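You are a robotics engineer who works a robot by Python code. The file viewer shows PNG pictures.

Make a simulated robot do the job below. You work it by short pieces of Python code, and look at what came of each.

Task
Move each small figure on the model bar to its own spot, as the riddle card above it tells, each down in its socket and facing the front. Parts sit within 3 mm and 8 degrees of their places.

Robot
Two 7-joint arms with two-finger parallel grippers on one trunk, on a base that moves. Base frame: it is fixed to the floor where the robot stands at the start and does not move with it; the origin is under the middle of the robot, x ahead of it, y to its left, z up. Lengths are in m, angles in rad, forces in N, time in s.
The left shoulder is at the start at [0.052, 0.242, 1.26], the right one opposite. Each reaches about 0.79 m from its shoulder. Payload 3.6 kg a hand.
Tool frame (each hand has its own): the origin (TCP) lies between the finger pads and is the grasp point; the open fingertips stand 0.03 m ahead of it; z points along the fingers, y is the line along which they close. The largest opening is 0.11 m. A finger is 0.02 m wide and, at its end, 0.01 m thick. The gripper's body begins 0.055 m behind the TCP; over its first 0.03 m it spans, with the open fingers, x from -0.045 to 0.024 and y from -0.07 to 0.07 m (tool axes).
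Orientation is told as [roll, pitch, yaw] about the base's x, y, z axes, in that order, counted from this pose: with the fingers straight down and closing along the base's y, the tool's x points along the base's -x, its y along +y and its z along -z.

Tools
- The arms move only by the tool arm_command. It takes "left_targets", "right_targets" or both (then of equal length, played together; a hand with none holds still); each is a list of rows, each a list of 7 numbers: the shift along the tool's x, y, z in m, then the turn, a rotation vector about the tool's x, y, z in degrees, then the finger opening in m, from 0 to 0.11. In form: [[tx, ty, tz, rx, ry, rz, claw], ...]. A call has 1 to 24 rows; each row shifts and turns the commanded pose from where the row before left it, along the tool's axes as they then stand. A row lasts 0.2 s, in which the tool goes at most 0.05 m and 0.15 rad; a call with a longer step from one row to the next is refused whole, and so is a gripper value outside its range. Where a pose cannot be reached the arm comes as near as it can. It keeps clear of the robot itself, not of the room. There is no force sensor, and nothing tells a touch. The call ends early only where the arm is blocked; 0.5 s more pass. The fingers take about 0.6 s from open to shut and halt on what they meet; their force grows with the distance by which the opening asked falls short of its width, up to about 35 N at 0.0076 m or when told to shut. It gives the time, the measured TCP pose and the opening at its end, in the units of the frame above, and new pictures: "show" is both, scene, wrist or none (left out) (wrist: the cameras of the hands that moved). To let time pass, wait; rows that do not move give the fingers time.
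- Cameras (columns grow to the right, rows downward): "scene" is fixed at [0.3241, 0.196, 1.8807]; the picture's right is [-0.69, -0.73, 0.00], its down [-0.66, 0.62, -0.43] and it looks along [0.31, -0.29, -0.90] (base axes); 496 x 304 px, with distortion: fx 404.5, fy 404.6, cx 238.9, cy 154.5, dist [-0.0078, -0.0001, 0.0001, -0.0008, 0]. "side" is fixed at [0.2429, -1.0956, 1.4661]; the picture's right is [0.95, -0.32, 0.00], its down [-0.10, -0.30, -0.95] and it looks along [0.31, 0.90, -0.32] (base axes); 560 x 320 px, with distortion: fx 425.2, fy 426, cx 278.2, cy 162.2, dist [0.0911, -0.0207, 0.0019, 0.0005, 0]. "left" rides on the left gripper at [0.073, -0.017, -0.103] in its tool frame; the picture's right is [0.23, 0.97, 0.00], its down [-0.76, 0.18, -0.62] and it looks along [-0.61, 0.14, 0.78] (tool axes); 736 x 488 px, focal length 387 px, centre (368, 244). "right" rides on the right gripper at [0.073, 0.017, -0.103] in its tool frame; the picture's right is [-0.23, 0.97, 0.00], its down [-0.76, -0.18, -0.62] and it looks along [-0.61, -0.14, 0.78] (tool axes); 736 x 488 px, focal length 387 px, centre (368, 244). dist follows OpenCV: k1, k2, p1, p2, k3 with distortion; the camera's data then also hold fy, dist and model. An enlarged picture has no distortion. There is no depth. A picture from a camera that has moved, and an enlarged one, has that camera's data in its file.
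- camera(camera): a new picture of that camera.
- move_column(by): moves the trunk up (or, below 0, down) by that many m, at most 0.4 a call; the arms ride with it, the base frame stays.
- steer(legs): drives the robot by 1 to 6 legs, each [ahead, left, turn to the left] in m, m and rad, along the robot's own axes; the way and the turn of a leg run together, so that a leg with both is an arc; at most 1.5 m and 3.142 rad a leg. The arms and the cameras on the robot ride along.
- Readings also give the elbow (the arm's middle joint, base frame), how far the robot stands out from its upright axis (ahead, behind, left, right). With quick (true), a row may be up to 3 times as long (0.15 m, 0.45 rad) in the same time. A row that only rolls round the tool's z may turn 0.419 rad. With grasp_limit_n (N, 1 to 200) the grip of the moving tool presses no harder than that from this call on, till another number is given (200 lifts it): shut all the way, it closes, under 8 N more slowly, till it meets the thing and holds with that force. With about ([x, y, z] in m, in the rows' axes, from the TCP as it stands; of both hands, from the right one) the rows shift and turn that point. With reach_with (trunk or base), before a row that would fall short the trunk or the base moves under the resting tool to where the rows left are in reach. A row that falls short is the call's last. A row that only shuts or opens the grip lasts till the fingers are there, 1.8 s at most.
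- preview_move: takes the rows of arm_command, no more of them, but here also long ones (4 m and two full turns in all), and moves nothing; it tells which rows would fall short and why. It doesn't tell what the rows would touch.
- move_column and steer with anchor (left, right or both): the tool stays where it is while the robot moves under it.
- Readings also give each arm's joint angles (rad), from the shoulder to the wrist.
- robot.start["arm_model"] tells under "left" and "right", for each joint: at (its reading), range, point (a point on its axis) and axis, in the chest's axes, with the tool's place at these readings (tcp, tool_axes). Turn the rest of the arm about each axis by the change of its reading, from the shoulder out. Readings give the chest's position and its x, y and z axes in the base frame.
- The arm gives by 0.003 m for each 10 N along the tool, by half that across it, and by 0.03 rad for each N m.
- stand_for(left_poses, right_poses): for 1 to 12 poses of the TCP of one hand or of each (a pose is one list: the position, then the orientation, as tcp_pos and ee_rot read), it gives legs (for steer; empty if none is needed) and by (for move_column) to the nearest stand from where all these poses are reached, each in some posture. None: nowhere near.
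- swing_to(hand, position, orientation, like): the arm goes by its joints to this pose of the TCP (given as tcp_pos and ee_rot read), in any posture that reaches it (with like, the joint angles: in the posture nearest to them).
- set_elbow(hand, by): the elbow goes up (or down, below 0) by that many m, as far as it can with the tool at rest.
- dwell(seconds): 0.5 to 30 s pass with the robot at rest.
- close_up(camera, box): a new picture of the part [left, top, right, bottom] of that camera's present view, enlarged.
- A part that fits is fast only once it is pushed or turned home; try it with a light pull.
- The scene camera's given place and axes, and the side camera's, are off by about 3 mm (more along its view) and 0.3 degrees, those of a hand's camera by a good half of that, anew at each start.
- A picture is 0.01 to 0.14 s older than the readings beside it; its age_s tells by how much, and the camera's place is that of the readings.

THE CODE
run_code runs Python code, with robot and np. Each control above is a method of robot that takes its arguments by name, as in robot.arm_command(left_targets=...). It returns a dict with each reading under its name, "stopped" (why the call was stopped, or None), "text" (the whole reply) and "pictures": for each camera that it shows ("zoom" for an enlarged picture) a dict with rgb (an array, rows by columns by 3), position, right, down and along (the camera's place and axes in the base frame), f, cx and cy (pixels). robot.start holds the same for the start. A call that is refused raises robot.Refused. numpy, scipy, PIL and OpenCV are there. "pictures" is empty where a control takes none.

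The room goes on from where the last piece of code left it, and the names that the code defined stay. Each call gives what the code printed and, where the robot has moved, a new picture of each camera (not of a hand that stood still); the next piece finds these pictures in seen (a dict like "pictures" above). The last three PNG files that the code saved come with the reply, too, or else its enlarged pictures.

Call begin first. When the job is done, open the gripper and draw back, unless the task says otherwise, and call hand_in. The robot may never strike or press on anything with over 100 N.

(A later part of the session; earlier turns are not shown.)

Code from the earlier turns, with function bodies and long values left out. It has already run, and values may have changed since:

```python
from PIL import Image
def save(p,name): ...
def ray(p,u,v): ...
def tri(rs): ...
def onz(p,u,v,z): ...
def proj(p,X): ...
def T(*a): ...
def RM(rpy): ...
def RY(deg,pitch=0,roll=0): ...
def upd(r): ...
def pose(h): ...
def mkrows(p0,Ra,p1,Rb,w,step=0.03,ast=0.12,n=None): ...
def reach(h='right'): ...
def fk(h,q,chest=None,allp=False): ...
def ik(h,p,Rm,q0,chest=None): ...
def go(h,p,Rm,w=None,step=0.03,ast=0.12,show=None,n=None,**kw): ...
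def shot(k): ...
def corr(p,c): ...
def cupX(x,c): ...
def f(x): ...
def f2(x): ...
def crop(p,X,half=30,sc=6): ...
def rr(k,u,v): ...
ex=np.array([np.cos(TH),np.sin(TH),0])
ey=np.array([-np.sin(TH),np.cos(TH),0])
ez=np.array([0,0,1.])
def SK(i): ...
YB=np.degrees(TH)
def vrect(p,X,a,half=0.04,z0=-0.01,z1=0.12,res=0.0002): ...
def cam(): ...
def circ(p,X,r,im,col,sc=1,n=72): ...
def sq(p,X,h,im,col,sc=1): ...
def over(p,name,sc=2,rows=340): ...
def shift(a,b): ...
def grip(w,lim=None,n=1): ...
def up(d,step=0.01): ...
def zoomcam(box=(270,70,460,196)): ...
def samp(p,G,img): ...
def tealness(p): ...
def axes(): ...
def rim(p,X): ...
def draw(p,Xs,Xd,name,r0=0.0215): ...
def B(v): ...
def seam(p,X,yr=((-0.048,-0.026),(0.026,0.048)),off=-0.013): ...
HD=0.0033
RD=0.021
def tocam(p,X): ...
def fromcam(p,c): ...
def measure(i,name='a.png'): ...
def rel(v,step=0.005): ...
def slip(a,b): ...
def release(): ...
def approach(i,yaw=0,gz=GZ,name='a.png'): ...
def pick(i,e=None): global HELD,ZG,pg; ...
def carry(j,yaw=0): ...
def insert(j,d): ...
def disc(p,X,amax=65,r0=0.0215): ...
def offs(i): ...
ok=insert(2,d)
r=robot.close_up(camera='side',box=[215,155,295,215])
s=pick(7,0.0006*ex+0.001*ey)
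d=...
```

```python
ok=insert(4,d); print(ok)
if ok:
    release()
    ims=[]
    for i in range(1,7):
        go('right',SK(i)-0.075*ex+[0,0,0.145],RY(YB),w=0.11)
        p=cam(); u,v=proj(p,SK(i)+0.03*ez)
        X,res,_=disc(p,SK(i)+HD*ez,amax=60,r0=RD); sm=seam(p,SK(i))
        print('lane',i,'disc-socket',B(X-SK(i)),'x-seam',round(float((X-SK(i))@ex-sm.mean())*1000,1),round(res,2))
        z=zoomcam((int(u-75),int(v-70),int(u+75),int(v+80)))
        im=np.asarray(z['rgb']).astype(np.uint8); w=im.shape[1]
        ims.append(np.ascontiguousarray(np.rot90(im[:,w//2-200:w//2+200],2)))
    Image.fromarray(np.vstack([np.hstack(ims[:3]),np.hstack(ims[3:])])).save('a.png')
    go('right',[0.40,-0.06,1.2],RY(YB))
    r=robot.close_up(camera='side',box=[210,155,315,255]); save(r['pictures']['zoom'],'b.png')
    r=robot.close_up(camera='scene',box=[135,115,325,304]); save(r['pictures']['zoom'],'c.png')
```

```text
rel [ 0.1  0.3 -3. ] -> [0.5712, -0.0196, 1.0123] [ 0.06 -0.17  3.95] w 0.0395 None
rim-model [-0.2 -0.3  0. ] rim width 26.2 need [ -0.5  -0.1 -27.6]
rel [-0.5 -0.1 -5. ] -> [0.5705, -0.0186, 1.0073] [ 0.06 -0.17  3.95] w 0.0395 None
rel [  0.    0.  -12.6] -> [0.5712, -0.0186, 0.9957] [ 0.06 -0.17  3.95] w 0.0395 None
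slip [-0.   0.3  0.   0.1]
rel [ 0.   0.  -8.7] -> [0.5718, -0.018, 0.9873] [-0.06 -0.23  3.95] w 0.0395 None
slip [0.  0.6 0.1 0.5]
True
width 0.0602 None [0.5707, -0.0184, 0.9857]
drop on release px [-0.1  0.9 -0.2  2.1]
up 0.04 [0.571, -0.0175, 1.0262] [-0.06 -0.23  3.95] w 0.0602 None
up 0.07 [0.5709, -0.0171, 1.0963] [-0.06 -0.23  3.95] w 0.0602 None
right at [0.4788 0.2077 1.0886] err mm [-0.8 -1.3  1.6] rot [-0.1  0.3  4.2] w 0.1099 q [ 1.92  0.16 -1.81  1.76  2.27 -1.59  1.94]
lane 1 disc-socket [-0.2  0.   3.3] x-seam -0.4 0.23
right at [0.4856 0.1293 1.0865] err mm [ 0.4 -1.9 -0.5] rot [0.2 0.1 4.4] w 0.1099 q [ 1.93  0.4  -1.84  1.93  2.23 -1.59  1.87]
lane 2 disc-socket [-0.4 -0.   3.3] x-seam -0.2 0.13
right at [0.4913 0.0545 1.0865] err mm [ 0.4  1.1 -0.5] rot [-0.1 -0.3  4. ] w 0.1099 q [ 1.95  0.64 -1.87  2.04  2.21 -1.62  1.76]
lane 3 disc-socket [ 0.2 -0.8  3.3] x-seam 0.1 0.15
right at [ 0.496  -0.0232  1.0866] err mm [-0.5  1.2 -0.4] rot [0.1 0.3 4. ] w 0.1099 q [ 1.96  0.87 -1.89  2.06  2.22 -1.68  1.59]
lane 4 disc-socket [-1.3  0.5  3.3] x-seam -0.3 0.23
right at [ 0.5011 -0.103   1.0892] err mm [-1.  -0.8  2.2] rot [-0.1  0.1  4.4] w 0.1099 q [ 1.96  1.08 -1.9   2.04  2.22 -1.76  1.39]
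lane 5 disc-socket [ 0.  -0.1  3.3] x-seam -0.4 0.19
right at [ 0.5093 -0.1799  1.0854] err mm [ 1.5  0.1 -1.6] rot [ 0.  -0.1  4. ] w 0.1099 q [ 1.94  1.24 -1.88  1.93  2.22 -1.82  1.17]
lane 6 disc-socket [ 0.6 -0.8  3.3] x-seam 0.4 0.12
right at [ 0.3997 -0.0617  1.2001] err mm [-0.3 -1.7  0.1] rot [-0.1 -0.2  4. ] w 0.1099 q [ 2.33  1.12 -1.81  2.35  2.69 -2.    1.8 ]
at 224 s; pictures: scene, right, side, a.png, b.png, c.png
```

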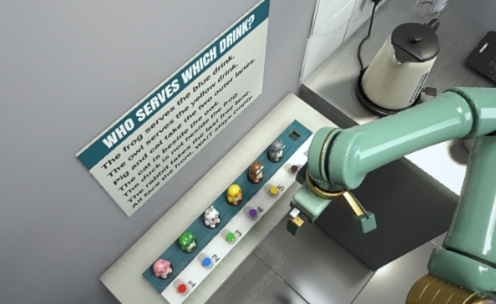

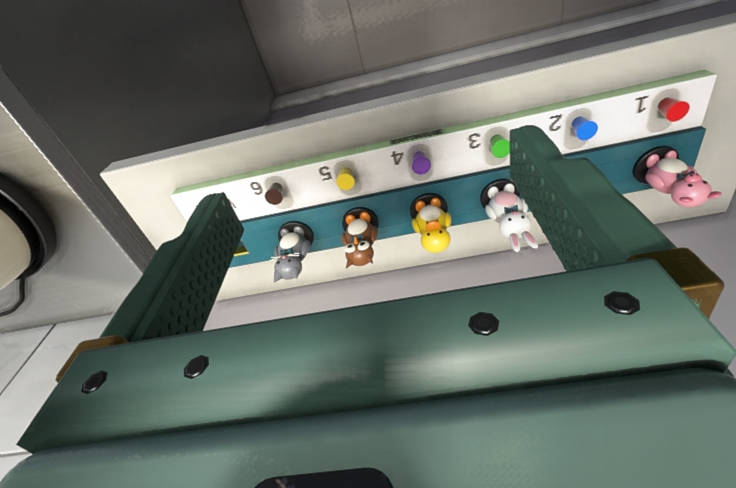

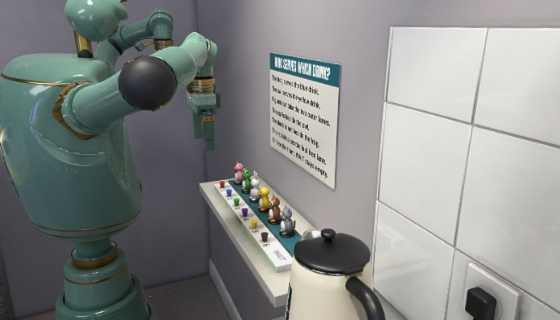

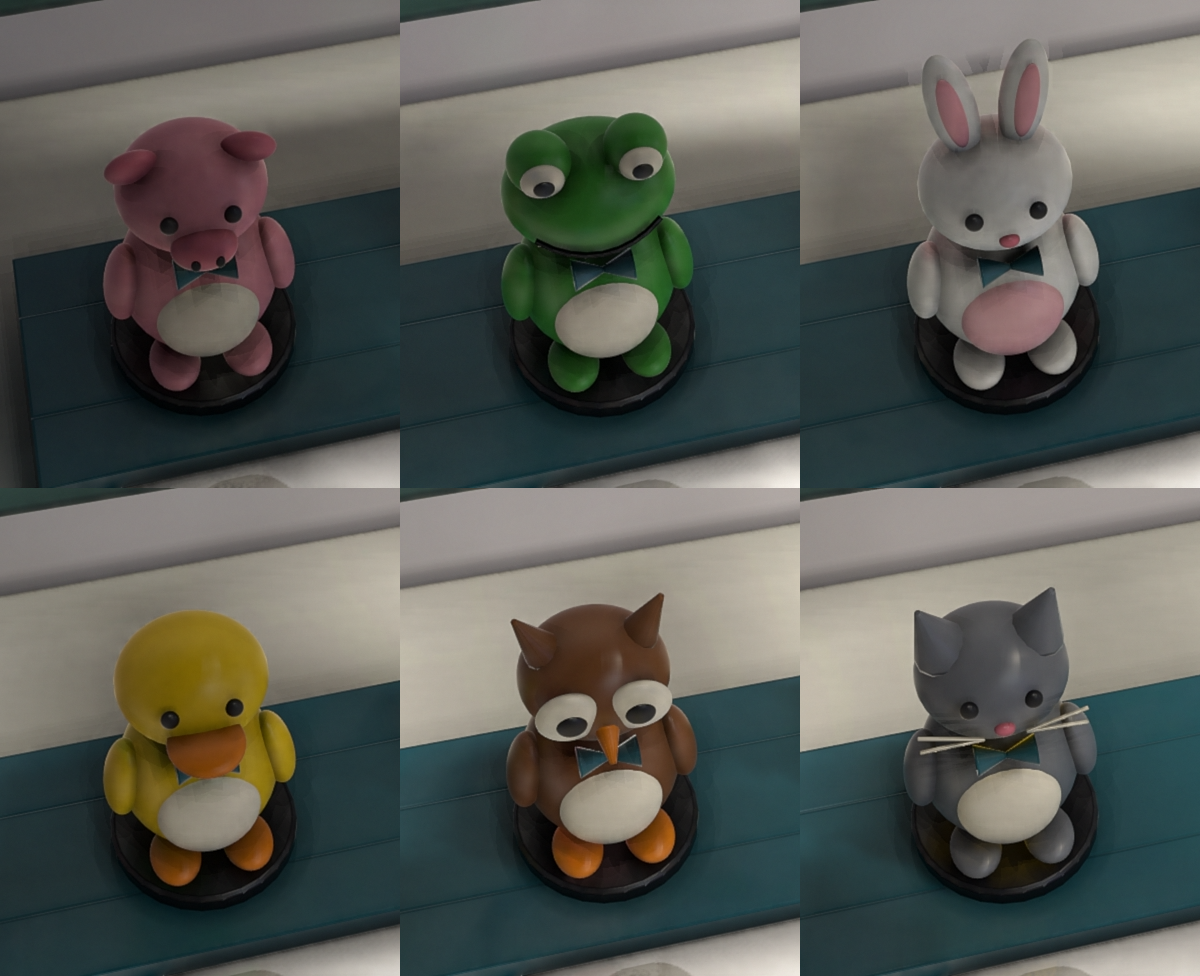

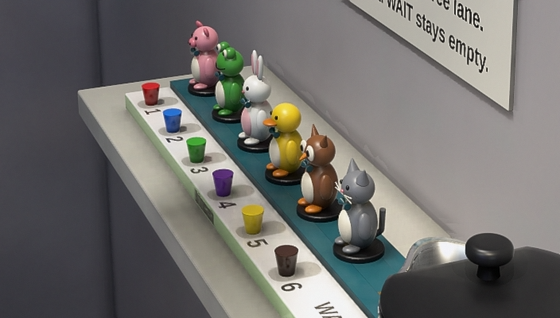

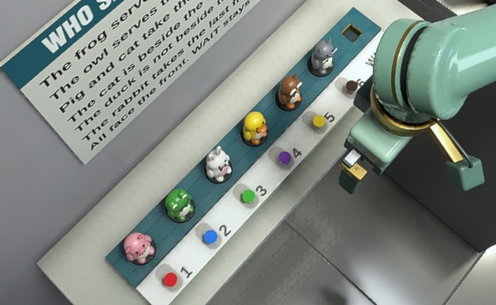

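Request:
hand_in()

```text
Handed in.
```

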